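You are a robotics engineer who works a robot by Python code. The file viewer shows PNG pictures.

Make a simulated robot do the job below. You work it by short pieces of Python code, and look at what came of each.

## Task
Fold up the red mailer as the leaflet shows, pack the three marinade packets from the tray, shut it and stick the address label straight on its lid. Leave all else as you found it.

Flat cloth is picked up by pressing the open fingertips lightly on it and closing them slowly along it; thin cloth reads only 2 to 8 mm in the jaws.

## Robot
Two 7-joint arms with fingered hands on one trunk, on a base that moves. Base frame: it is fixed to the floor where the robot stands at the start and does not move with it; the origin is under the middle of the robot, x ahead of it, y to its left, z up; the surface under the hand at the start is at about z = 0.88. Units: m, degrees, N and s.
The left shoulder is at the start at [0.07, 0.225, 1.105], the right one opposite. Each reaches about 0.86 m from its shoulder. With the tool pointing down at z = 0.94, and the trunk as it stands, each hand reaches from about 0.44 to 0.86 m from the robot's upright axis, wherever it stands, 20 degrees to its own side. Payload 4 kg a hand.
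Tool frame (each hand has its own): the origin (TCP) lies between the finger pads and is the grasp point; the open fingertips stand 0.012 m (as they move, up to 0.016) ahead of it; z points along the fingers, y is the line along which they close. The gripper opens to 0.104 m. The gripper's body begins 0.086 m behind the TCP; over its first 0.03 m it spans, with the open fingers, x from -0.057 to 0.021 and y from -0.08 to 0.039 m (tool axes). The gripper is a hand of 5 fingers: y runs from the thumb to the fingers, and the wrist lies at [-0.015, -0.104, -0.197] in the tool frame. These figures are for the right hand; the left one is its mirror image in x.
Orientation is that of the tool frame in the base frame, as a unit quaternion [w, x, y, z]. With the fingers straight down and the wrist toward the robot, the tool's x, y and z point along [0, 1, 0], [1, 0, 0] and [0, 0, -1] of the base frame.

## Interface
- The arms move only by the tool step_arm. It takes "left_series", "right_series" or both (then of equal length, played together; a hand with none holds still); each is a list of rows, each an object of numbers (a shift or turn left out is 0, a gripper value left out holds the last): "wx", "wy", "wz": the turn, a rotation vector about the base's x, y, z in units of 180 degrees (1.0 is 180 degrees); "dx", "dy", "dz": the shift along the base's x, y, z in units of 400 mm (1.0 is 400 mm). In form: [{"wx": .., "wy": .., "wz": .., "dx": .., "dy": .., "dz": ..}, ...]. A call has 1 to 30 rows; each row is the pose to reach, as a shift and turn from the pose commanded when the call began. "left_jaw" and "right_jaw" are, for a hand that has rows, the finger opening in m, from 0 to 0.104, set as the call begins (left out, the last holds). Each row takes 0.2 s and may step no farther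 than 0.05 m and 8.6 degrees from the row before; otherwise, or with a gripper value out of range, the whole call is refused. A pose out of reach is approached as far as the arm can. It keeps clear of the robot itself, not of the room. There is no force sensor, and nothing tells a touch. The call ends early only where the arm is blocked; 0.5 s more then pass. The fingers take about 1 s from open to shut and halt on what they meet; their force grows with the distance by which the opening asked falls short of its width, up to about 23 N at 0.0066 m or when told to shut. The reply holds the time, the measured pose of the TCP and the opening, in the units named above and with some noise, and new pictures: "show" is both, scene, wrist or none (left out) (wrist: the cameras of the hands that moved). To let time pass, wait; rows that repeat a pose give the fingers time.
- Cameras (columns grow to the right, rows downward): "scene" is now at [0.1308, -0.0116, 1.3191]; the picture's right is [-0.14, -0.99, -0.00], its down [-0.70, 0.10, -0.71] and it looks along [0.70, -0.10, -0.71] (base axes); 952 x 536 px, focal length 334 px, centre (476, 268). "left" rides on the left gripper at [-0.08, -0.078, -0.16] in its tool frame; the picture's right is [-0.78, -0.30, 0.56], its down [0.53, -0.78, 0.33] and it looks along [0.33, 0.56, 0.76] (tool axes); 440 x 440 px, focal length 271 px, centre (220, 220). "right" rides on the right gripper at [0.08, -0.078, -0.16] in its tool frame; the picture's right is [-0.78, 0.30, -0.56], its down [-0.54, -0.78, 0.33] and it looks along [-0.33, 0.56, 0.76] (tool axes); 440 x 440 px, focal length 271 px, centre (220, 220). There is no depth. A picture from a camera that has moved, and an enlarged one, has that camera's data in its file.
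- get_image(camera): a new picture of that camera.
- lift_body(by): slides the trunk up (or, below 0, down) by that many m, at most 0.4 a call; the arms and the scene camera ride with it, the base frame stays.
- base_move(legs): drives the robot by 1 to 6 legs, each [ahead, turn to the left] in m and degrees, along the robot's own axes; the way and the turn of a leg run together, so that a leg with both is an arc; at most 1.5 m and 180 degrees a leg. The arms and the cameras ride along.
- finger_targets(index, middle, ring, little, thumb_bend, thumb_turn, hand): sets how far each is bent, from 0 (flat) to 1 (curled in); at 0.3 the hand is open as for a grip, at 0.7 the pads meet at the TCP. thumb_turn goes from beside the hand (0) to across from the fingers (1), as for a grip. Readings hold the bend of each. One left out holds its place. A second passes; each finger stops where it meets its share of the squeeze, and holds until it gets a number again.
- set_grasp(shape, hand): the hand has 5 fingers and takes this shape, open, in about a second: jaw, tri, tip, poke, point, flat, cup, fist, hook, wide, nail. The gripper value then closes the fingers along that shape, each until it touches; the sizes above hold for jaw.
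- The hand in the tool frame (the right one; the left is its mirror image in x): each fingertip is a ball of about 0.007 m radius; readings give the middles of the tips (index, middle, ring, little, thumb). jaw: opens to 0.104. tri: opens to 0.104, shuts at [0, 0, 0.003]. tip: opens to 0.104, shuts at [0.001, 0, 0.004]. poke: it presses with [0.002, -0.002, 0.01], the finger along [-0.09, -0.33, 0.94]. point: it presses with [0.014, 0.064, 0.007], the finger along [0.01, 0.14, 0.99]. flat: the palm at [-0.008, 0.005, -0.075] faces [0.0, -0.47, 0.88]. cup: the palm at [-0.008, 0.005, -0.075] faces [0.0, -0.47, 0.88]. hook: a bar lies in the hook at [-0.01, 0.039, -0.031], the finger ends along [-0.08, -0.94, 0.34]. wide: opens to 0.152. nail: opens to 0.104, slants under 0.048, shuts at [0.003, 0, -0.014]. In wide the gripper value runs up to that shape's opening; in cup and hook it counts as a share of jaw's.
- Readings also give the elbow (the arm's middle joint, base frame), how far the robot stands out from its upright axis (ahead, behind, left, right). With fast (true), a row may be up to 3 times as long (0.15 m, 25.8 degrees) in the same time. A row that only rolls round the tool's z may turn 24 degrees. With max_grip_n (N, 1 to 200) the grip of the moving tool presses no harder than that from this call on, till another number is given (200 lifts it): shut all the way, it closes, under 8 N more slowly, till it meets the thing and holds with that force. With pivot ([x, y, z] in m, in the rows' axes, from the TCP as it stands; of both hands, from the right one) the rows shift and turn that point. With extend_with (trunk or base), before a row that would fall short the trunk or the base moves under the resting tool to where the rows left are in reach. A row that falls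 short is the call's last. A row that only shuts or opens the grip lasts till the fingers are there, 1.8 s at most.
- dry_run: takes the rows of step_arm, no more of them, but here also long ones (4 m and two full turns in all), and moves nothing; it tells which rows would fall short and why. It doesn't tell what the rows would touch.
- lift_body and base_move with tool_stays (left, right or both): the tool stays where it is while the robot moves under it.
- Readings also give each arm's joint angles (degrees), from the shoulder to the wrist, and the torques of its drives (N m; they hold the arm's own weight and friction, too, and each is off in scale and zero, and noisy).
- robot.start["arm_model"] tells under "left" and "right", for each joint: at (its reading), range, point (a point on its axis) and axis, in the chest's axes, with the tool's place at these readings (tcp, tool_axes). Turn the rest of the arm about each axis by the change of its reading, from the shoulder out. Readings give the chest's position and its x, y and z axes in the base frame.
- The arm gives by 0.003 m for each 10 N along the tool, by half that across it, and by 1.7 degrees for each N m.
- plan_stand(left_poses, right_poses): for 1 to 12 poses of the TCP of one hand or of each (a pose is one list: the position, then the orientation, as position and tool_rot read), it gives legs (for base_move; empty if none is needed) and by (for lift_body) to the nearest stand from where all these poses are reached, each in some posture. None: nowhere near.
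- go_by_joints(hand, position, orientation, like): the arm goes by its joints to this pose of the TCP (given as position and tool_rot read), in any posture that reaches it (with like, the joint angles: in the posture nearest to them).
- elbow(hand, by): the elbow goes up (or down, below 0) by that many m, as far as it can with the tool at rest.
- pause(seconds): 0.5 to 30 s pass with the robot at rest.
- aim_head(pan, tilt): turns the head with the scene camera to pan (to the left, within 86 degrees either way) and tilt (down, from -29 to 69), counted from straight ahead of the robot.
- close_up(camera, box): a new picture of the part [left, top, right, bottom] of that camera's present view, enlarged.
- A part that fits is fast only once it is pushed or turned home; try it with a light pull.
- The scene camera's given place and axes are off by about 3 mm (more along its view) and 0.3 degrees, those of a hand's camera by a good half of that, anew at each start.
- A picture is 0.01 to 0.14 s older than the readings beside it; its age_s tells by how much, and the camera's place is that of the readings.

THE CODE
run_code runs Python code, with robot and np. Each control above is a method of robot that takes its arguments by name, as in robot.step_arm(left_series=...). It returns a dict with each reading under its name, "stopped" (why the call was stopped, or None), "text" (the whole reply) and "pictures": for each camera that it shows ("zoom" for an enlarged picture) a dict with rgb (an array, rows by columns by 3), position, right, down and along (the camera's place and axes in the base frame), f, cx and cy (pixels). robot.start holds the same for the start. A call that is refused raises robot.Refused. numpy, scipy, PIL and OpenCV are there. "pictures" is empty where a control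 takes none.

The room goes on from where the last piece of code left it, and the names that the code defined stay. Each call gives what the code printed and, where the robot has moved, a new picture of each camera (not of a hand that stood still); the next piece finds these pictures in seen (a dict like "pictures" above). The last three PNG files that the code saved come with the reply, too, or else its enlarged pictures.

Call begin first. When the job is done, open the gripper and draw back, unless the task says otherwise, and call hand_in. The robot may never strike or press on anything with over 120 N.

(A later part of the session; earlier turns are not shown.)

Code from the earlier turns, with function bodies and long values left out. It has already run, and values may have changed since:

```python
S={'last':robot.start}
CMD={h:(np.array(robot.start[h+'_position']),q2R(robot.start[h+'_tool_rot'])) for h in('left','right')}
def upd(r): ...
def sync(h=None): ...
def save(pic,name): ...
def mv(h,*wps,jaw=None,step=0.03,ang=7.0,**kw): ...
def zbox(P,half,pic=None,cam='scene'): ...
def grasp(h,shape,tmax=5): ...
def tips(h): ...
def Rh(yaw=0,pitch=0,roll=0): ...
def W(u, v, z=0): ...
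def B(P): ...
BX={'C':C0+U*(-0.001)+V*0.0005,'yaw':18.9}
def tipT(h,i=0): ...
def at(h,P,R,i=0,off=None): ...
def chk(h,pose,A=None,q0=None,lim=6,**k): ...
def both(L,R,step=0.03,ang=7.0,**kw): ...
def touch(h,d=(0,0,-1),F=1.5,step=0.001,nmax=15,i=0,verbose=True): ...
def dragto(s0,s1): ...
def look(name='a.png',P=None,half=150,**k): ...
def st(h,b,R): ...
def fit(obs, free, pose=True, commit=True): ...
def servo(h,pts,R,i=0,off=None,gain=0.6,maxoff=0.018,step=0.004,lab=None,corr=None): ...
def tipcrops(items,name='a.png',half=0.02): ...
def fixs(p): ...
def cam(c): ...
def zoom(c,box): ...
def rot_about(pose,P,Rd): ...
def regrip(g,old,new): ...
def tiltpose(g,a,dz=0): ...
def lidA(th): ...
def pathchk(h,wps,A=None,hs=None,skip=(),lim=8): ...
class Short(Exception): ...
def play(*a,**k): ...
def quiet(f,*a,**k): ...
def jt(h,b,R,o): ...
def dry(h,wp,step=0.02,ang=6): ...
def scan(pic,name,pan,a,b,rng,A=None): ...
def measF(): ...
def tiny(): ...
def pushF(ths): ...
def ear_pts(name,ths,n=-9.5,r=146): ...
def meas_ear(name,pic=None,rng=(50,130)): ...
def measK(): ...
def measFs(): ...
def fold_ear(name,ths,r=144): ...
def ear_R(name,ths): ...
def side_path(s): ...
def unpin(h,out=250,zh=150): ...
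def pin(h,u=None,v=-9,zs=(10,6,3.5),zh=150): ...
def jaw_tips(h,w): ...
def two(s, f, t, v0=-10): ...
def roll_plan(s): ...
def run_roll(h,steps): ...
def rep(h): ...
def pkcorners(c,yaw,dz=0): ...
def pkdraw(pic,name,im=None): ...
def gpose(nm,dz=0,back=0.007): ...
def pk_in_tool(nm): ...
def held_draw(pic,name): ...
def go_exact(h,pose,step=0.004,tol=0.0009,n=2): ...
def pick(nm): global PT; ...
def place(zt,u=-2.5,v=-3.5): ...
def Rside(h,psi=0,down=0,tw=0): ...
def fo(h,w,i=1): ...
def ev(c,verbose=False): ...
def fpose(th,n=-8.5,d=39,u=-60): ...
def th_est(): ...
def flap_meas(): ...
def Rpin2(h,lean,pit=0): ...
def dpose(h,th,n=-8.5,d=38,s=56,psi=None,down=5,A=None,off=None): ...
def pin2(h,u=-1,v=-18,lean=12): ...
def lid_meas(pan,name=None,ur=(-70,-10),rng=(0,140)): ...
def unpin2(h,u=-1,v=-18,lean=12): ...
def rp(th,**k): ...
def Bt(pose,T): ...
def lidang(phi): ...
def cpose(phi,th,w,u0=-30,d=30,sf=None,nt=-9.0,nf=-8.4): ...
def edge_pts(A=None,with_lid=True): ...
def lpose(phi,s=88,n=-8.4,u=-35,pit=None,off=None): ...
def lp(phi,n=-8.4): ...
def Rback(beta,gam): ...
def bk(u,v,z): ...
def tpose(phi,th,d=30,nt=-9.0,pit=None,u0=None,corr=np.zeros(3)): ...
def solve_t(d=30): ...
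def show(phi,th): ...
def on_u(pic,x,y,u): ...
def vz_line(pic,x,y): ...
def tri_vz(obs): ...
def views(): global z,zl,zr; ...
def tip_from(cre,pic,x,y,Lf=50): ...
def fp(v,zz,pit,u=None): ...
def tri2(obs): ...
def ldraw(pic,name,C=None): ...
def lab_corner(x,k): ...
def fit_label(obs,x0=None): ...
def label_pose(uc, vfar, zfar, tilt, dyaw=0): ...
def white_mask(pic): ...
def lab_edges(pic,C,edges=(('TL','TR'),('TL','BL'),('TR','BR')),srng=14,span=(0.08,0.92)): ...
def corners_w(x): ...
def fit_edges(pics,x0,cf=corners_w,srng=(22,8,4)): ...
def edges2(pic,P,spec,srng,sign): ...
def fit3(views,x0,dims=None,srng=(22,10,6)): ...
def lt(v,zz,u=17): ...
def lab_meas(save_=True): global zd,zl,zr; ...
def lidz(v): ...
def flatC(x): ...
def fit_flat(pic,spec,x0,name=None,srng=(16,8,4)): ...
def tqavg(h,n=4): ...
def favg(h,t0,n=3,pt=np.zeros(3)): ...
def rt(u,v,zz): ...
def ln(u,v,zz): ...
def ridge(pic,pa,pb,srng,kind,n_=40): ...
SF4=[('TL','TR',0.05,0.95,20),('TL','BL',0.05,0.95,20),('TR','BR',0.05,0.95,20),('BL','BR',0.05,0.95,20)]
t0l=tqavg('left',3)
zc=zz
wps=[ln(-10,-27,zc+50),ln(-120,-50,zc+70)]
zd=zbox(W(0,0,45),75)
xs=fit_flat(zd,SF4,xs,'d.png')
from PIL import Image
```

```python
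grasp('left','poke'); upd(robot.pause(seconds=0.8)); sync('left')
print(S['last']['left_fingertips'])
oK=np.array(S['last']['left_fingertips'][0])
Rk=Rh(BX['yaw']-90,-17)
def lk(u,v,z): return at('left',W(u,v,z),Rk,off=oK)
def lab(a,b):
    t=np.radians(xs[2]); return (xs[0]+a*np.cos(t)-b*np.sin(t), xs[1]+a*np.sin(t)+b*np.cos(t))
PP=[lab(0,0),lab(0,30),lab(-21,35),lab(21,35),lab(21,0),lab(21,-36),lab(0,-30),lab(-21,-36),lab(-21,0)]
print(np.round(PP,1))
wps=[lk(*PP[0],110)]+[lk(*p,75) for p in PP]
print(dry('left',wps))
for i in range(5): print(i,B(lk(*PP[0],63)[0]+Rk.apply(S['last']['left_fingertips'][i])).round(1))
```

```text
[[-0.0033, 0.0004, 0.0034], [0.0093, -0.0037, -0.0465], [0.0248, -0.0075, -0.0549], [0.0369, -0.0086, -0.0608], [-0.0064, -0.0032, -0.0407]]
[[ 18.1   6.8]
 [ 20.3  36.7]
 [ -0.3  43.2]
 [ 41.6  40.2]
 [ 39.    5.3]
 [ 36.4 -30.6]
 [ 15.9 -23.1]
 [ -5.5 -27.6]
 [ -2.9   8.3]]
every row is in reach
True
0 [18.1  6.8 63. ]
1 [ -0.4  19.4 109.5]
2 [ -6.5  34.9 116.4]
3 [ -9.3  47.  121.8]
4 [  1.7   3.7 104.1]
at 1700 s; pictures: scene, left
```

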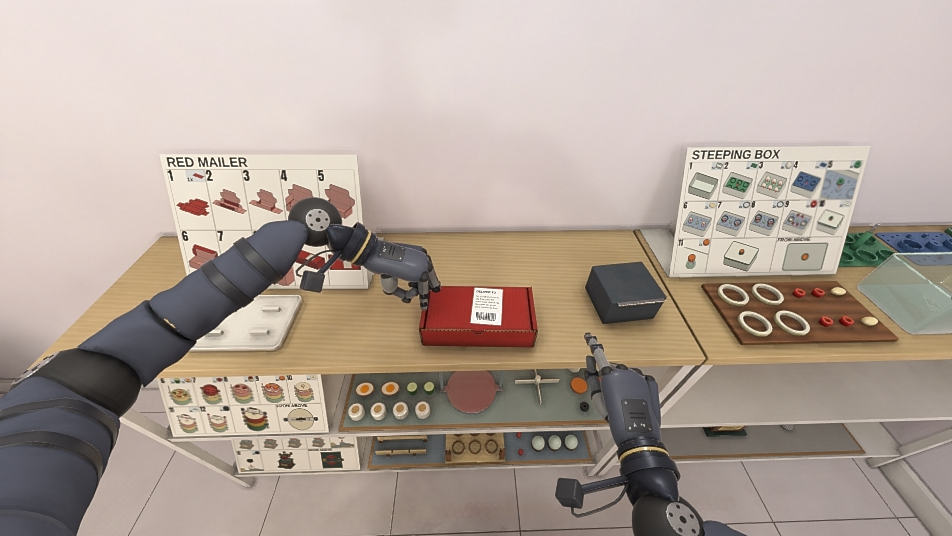

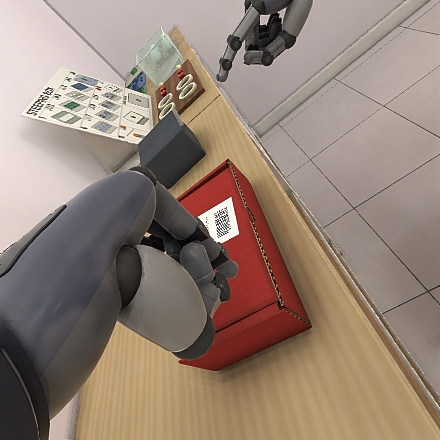

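```python
def zcon(v): return 61.5+(v+33)*(4.0/68)
def press(u,v,Fmax=7.5,maxd=6.0,log=True):
    z0=zcon(v)
    quiet(mv,'left',lk(u,v,z0+12),step=0.012)
    quiet(mv,'left',lk(u,v,z0+4),step=0.004)
    t0=tqavg('left',2)
    z=z0+1; out=[]
    while z>=z0-maxd:
        quiet(mv,'left',lk(u,v,z),step=0.003)
        F=favg('left',t0,1,pt=oK)
        out.append((round(z-z0,1),round(float(B(tips('left')[0])[2])-z0,1),float(F[2])))
        if F[2]>Fmax: break
        z-=1.0
    upd(robot.pause(seconds=1.0))
    if log: print((round(u),round(v)),out)
    return z
quiet(mv,'left',lk(*PP[0],110),step=0.02)
zz=press(*PP[0])
zd=zbox(W(0,0,45),75); Image.fromarray(zd['rgb']).save('e.png')
quiet(mv,'left',lk(*PP[0],zcon(PP[0][1])+12),step=0.004)
```

```text
(18, 7) [(np.float64(1.0), np.float64(2.0), 0.18), (np.float64(0.0), np.float64(0.4), 0.51), (np.float64(-1.0), np.float64(0.2), 0.47), (np.float64(-2.0), np.float64(-1.7), 0.38), (np.float64(-3.0), np.float64(-2.3), 2.74), (np.float64(-4.0), np.float64(-0.9), 4.51), (np.float64(-5.0), np.float64(-1.2), 4.78), (np.float64(-6.0), np.float64(-1.1), 7.13)]
at 1716 s; pictures: scene, left, e.png
```

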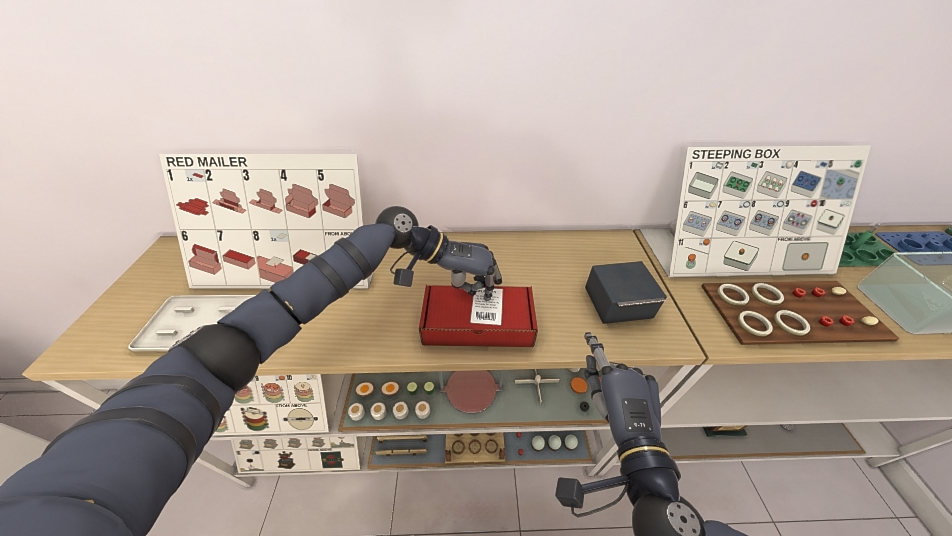

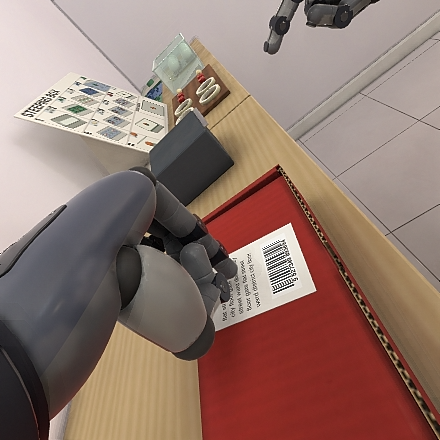

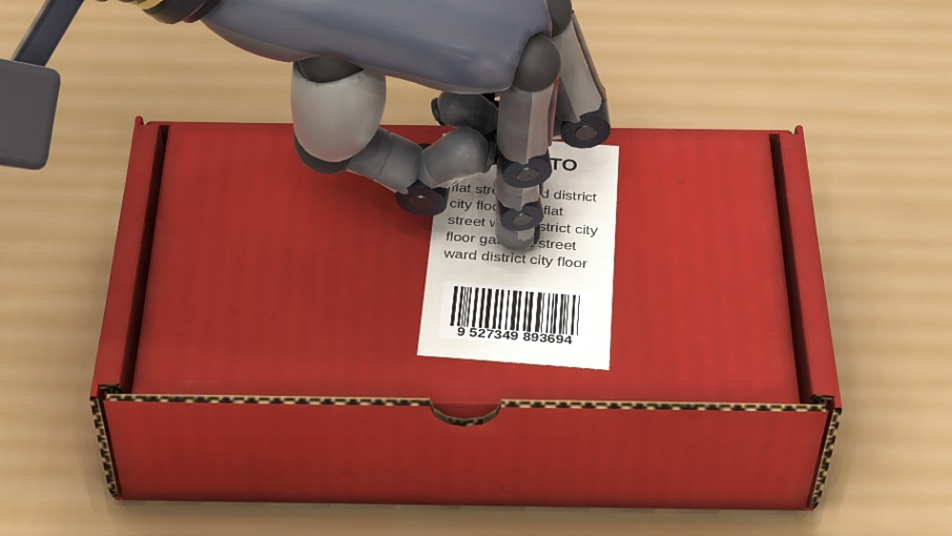

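```python
def press2(u,v,Fmax=7.0,maxd=8.0):
    z0=zcon(v)
    quiet(mv,'left',lk(u,v,z0+12),step=0.012)
    quiet(mv,'left',lk(u,v,z0+3),step=0.004)
    t0=tqavg('left',1)
    z=z0-2; out=[]
    while z>=z0-maxd:
        quiet(mv,'left',lk(u,v,z),step=0.002)
        F=favg('left',t0,1,pt=oK)
        out.append((float(round(z-z0,1)),float(F[2])))
        if F[2]>Fmax: break
        z-=1.5
    upd(robot.pause(seconds=0.8))
    print((round(u),round(v)),out)
    quiet(mv,'left',lk(u,v,z0+12),step=0.004)
for p in PP[1:5]: press2(*p)
zd=zbox(W(0,0,45),75); fit_flat(zd,SF4,xs,'d.png')
```

```text
(20, 37) [(-2.0, 0.61), (-3.5, 2.99), (-5.0, 5.62), (-6.5, 6.87), (-8.0, 9.34)]
(0, 43) [(-2.0, 1.41), (-3.5, 3.9), (-5.0, 5.72), (-6.5, 6.45), (-8.0, 8.97)]
(42, 40) [(-2.0, 1.27), (-3.5, 4.2), (-5.0, 5.79), (-6.5, 7.56)]
(39, 5) [(-2.0, 0.05), (-3.5, 2.51), (-5.0, 5.53), (-6.5, 7.31)]
label u,v,yaw [18.1   6.91 -4.18] n 60 med px 0.27
at 1756 s; pictures: scene, left, d.png
```

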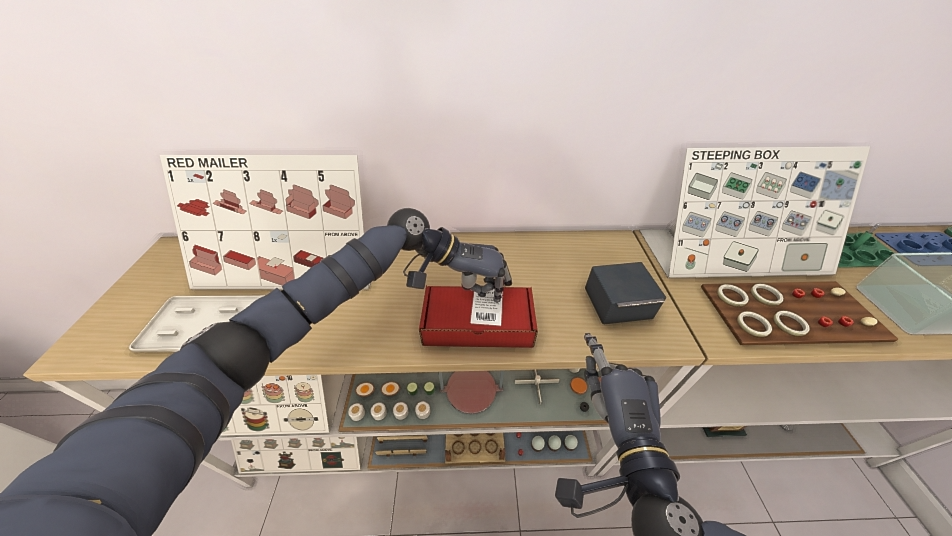

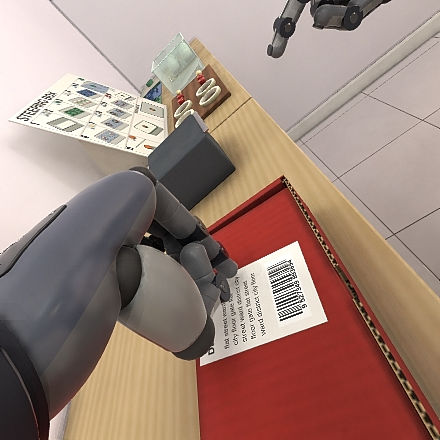

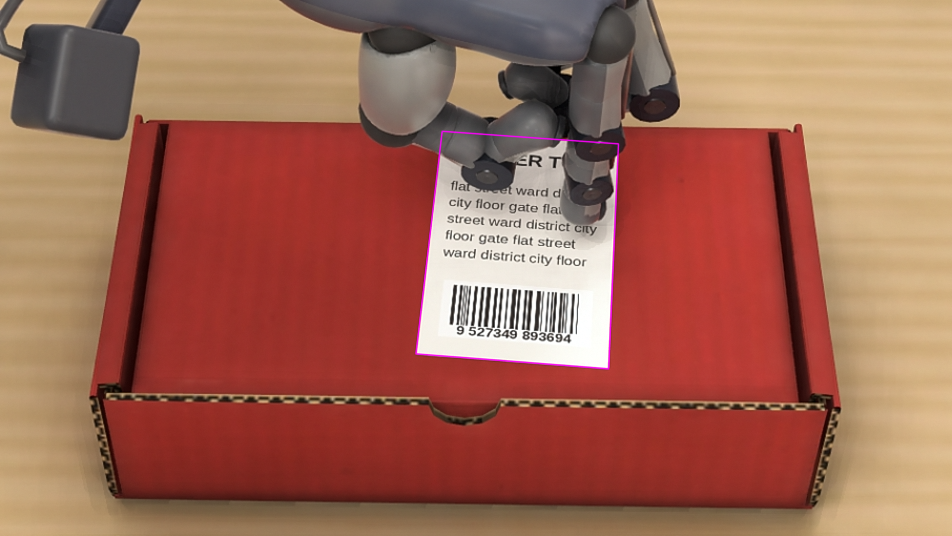

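```python
for p in PP[5:]: press2(*p,Fmax=6.5)
quiet(mv,'left',lk(-3,8,110),lk(-120,-50,140),step=0.015)
upd(robot.pause(seconds=1))
zd=zbox(W(0,0,45),75); fit_flat(zd,SF4,xs,'d.png')
```

```text
(36, -31) [(-2.0, 2.26), (-3.5, 4.96), (-5.0, 6.25), (-6.5, 9.02)]
(16, -23) [(-2.0, 1.99), (-3.5, 4.38), (-5.0, 7.75)]
(-5, -28) [(-2.0, 1.52), (-3.5, 3.75), (-5.0, 5.61), (-6.5, 8.01)]
(-3, 8) [(-2.0, 1.3), (-3.5, 4.55), (-5.0, 6.02), (-6.5, 7.83)]
label u,v,yaw [18.15  6.85 -4.19] n 80 med px 0.36
at 1795 s; pictures: scene, left, d.png
```

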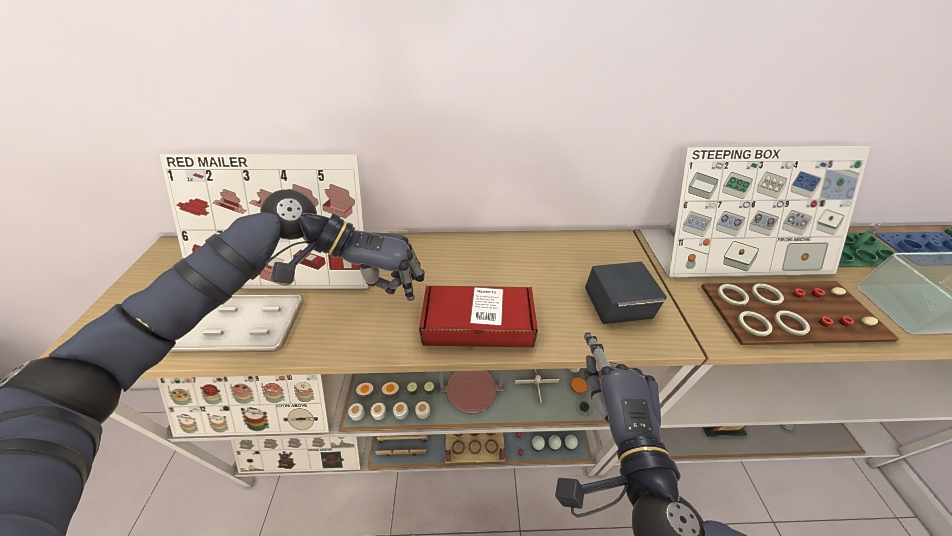

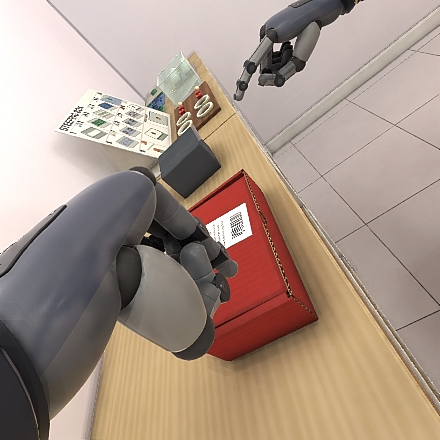

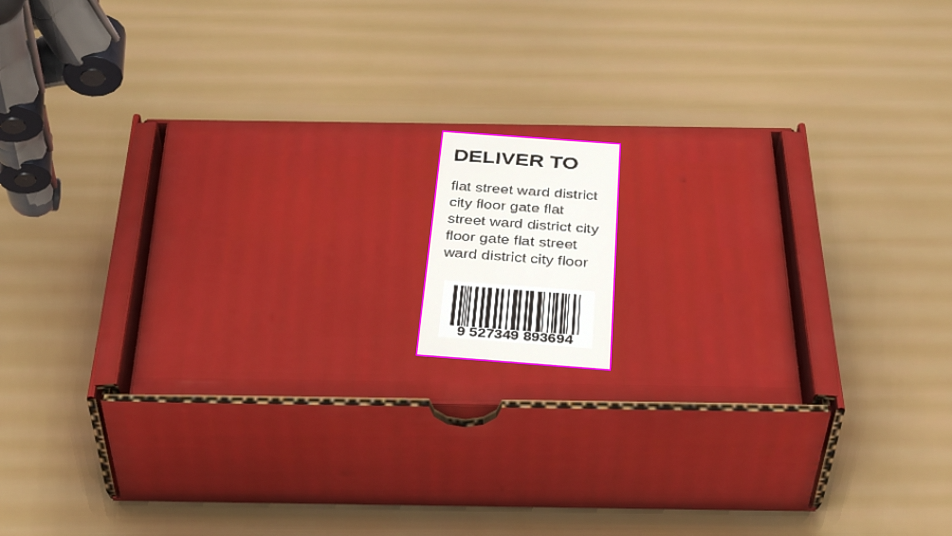

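```python
wl=[lk(-150,-100,170),lk(-230,-160,170)]
print(dry('left',wl))
sync('right')
Pr,Rr=CMD['right']
wr=[(Pr+np.array([0,-0.08,0.04]),Rr)]
print(dry('right',wr))
```

```text
every row is in reach
True
every row is in reach
True
at 1795 s; pictures: scene
```

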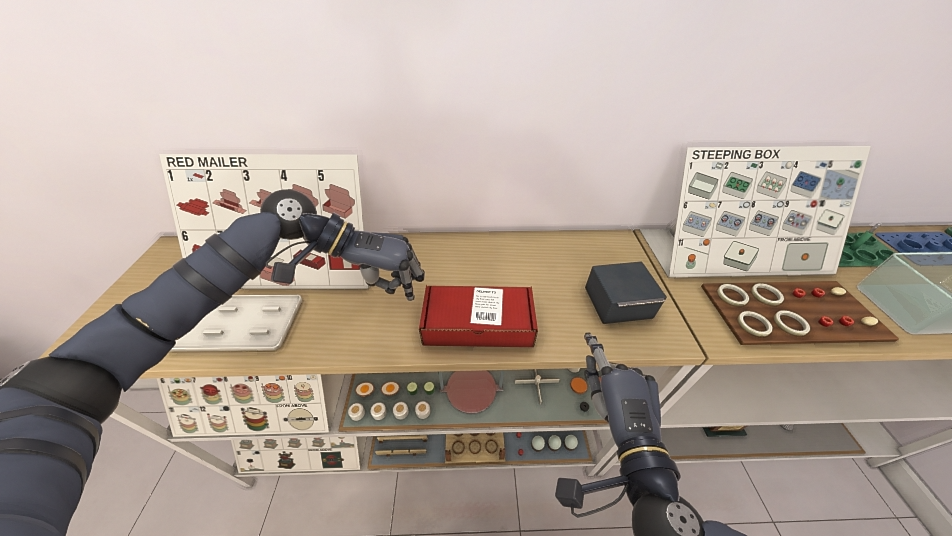

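```python
quiet(mv,'left',*wl,step=0.02)
quiet(mv,'right',*wr,step=0.02)
grasp('left','jaw'); grasp('right','jaw')
upd(robot.pause(seconds=1)); sync('left'); sync('right')
quiet(mv,'left',CMD['left'],jaw=0.104); quiet(mv,'right',CMD['right'],jaw=0.104)
upd(robot.pause(seconds=8))
print(S['last']['text'])
zd=zbox(W(0,0,45),75); fit_flat(zd,SF4,xs)
Image.fromarray(zd['rgb']).save('d.png')
z1=zoom('scene',[150,140,390,300]); Image.fromarray(z1['rgb']).save('e.png')
z2=zoom('scene',[560,225,720,345]); Image.fromarray(z2['rgb']).save('f.png')
```

```text
time_s: 1812.6
left_position: [0.397, 0.2649, 1.0558]
left_tool_rot: [0.147, 0.989, -0.02, -0.002]
left_grip_width: 0.0985
left_shape: jaw
left_bend: [0.3, 0.3, 0.3, 0.32, 0.34, 0.98]
left_fingertips: [[-0.0063, 0.0579, 0.0025], [0.0108, 0.059, 0.0048], [0.0269, 0.0588, 0.0001], [0.0435, 0.0552, -0.0175], [0.0006, -0.0602, 0.0016]]
left_joint angles: [40.0, 72.0, -40.1, 112.6, 124.8, -68.7, -64.3]
left_joint torques: [8.13, 6.6, 7.59, 2.85, 0.6, 0.19, -0.26]
left_elbow: [0.1567, 0.5808, 1.1864]
right_position: [0.3808, -0.244, 1.0]
right_tool_rot: [0.277, 0.669, 0.637, 0.263]
right_grip_width: 0.0983
right_shape: jaw
right_bend: [0.32, 0.3, 0.3, 0.3, 0.33, 0.97]
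right_fingertips: [[0.006, 0.0558, 0.004], [-0.0109, 0.0586, 0.0037], [-0.0273, 0.0581, -0.0002], [-0.0433, 0.0579, -0.0188], [-0.0002, -0.0595, 0.0025]]
right_joint angles: [-29.3, 77.2, -25.9, 143.6, 125.4, 63.5, -72.8]
right_joint torques: [2.26, 5.36, 4.46, 5.11, -0.96, 0.2, 0.1]
right_elbow: [0.023, -0.4969, 1.1838]
trunk travel left (down, up): [-0.756, 0.184]
robot x, y, heading: [-0.0111, 0.0506, -1.6]
stands out: [0.473, 0.27, 0.61, 0.618]
chest position: [-0.0129, 0.0497, 1.2614]
chest axes: [[0.9998, -0.022, -0.0001], [0.022, 0.9998, 0.0], [0.0001, 0.0, 1.0]]
head pan, tilt: [0.1, 45.0]
label u,v,yaw [18.17  6.82 -4.19] n 80 med px 0.31
at 1813 s; pictures: scene, right, left, d.png, e.png, f.png
```

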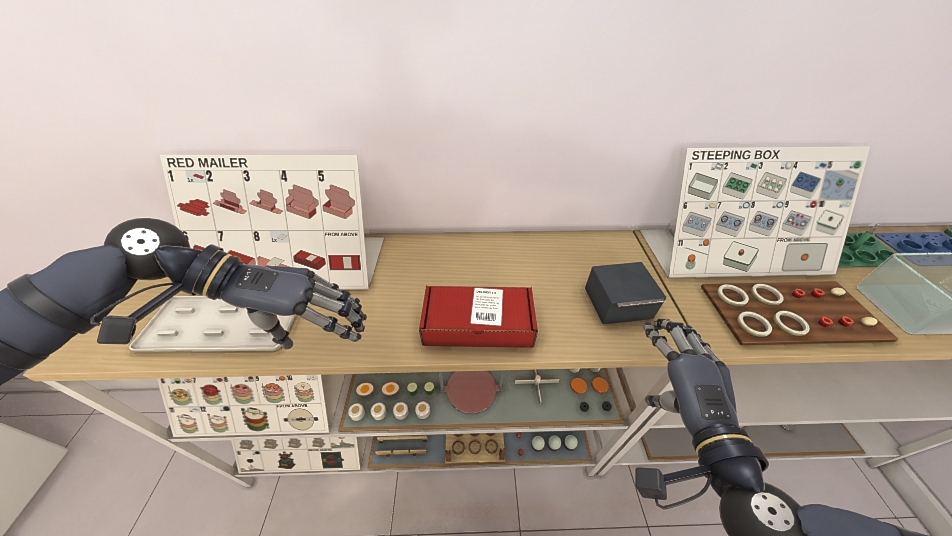

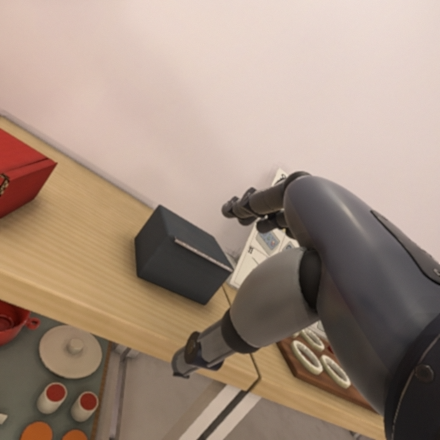

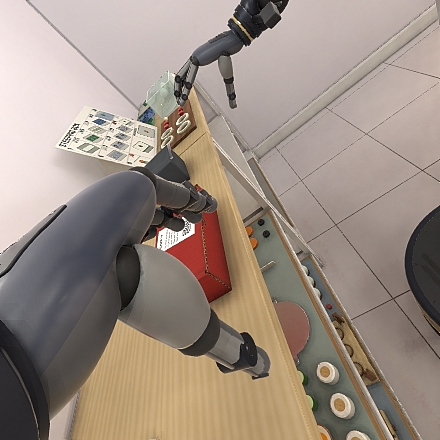

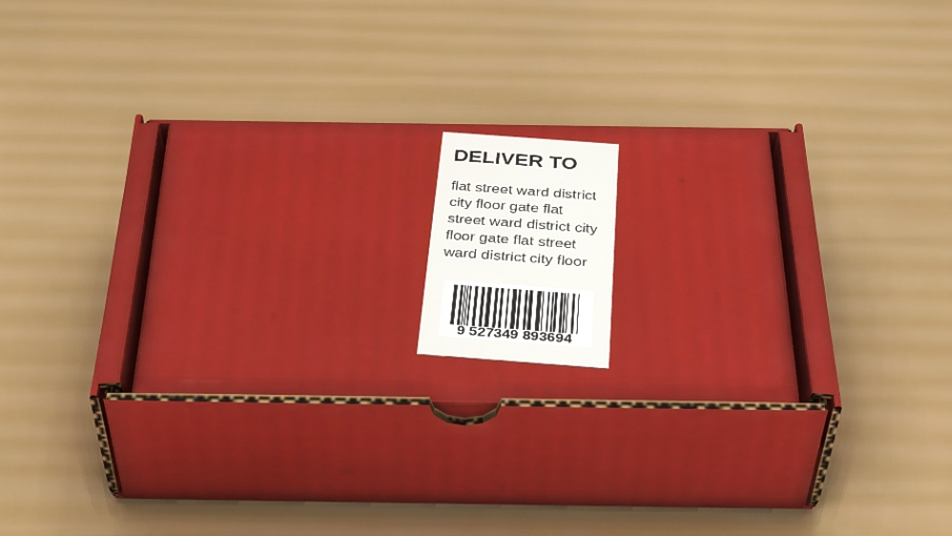

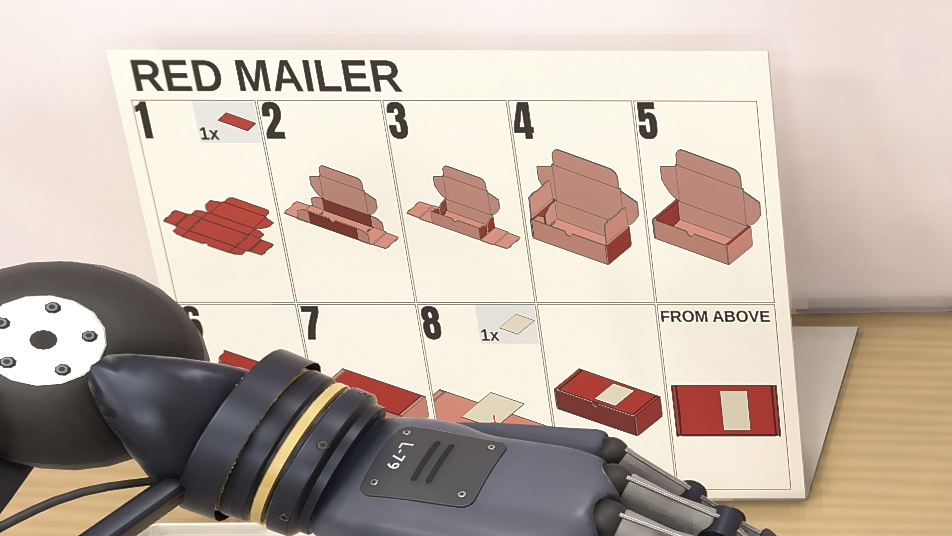

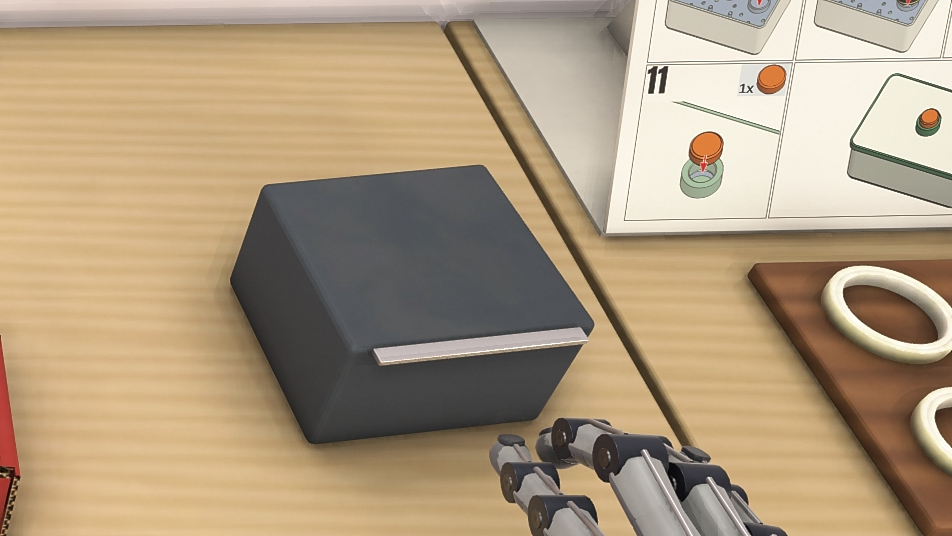

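```python
import cv2
p0=robot.start['pictures']['scene']; p1=robot.get_image(camera='scene')['pictures']['scene']
def ortho(p,z=0.882):
    X,Y=np.meshgrid(np.linspace(0.95,0.35,400),np.linspace(0.75,-0.85,1067),indexing='ij')
    D=np.stack([X,Y,np.full_like(X,z)],-1)-np.array(p['position'])
    w=D@np.array(p['along']); u=p['cx']+p['f']*(D@np.array(p['right']))/w; v=p['cy']+p['f']*(D@np.array(p['down']))/w
    return cv2.remap(np.array(p['rgb']),u.astype('f4'),v.astype('f4'),cv2.INTER_LINEAR)
Image.fromarray(np.vstack([ortho(p0),ortho(p1)])).save('cmp.png')
```

```text
at 1813 s; pictures: cmp.png
```

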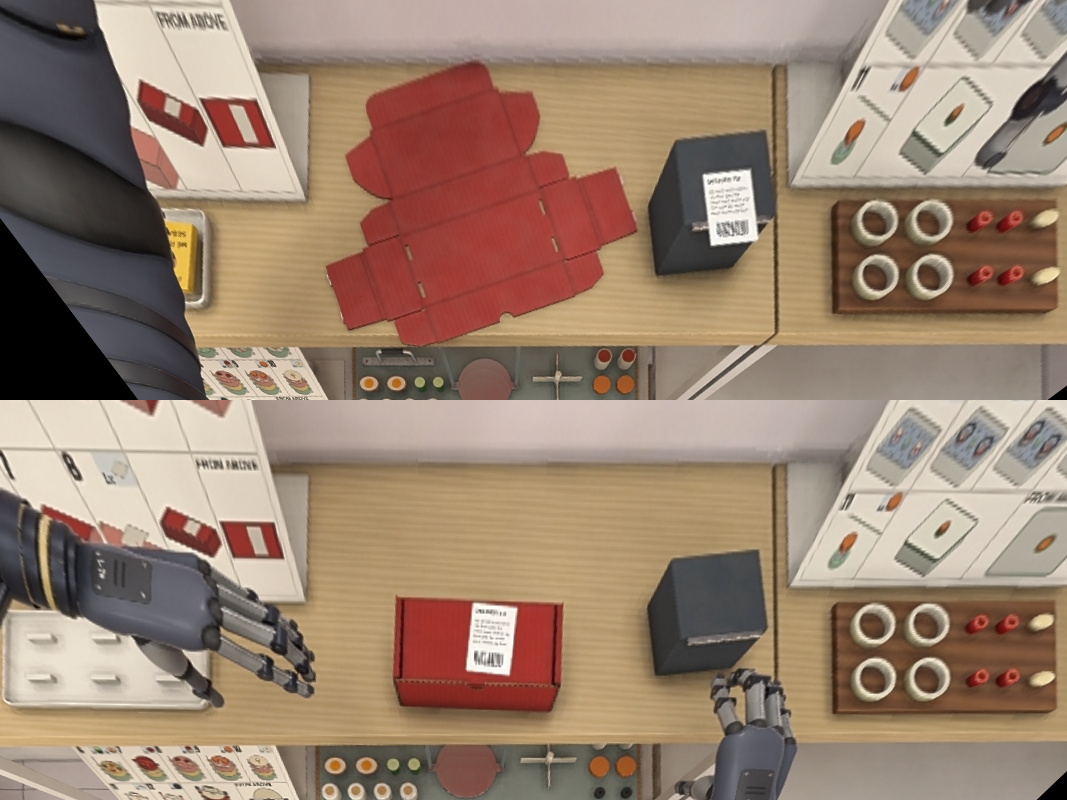

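Request:
hand_in()

```text
Handed in.
```

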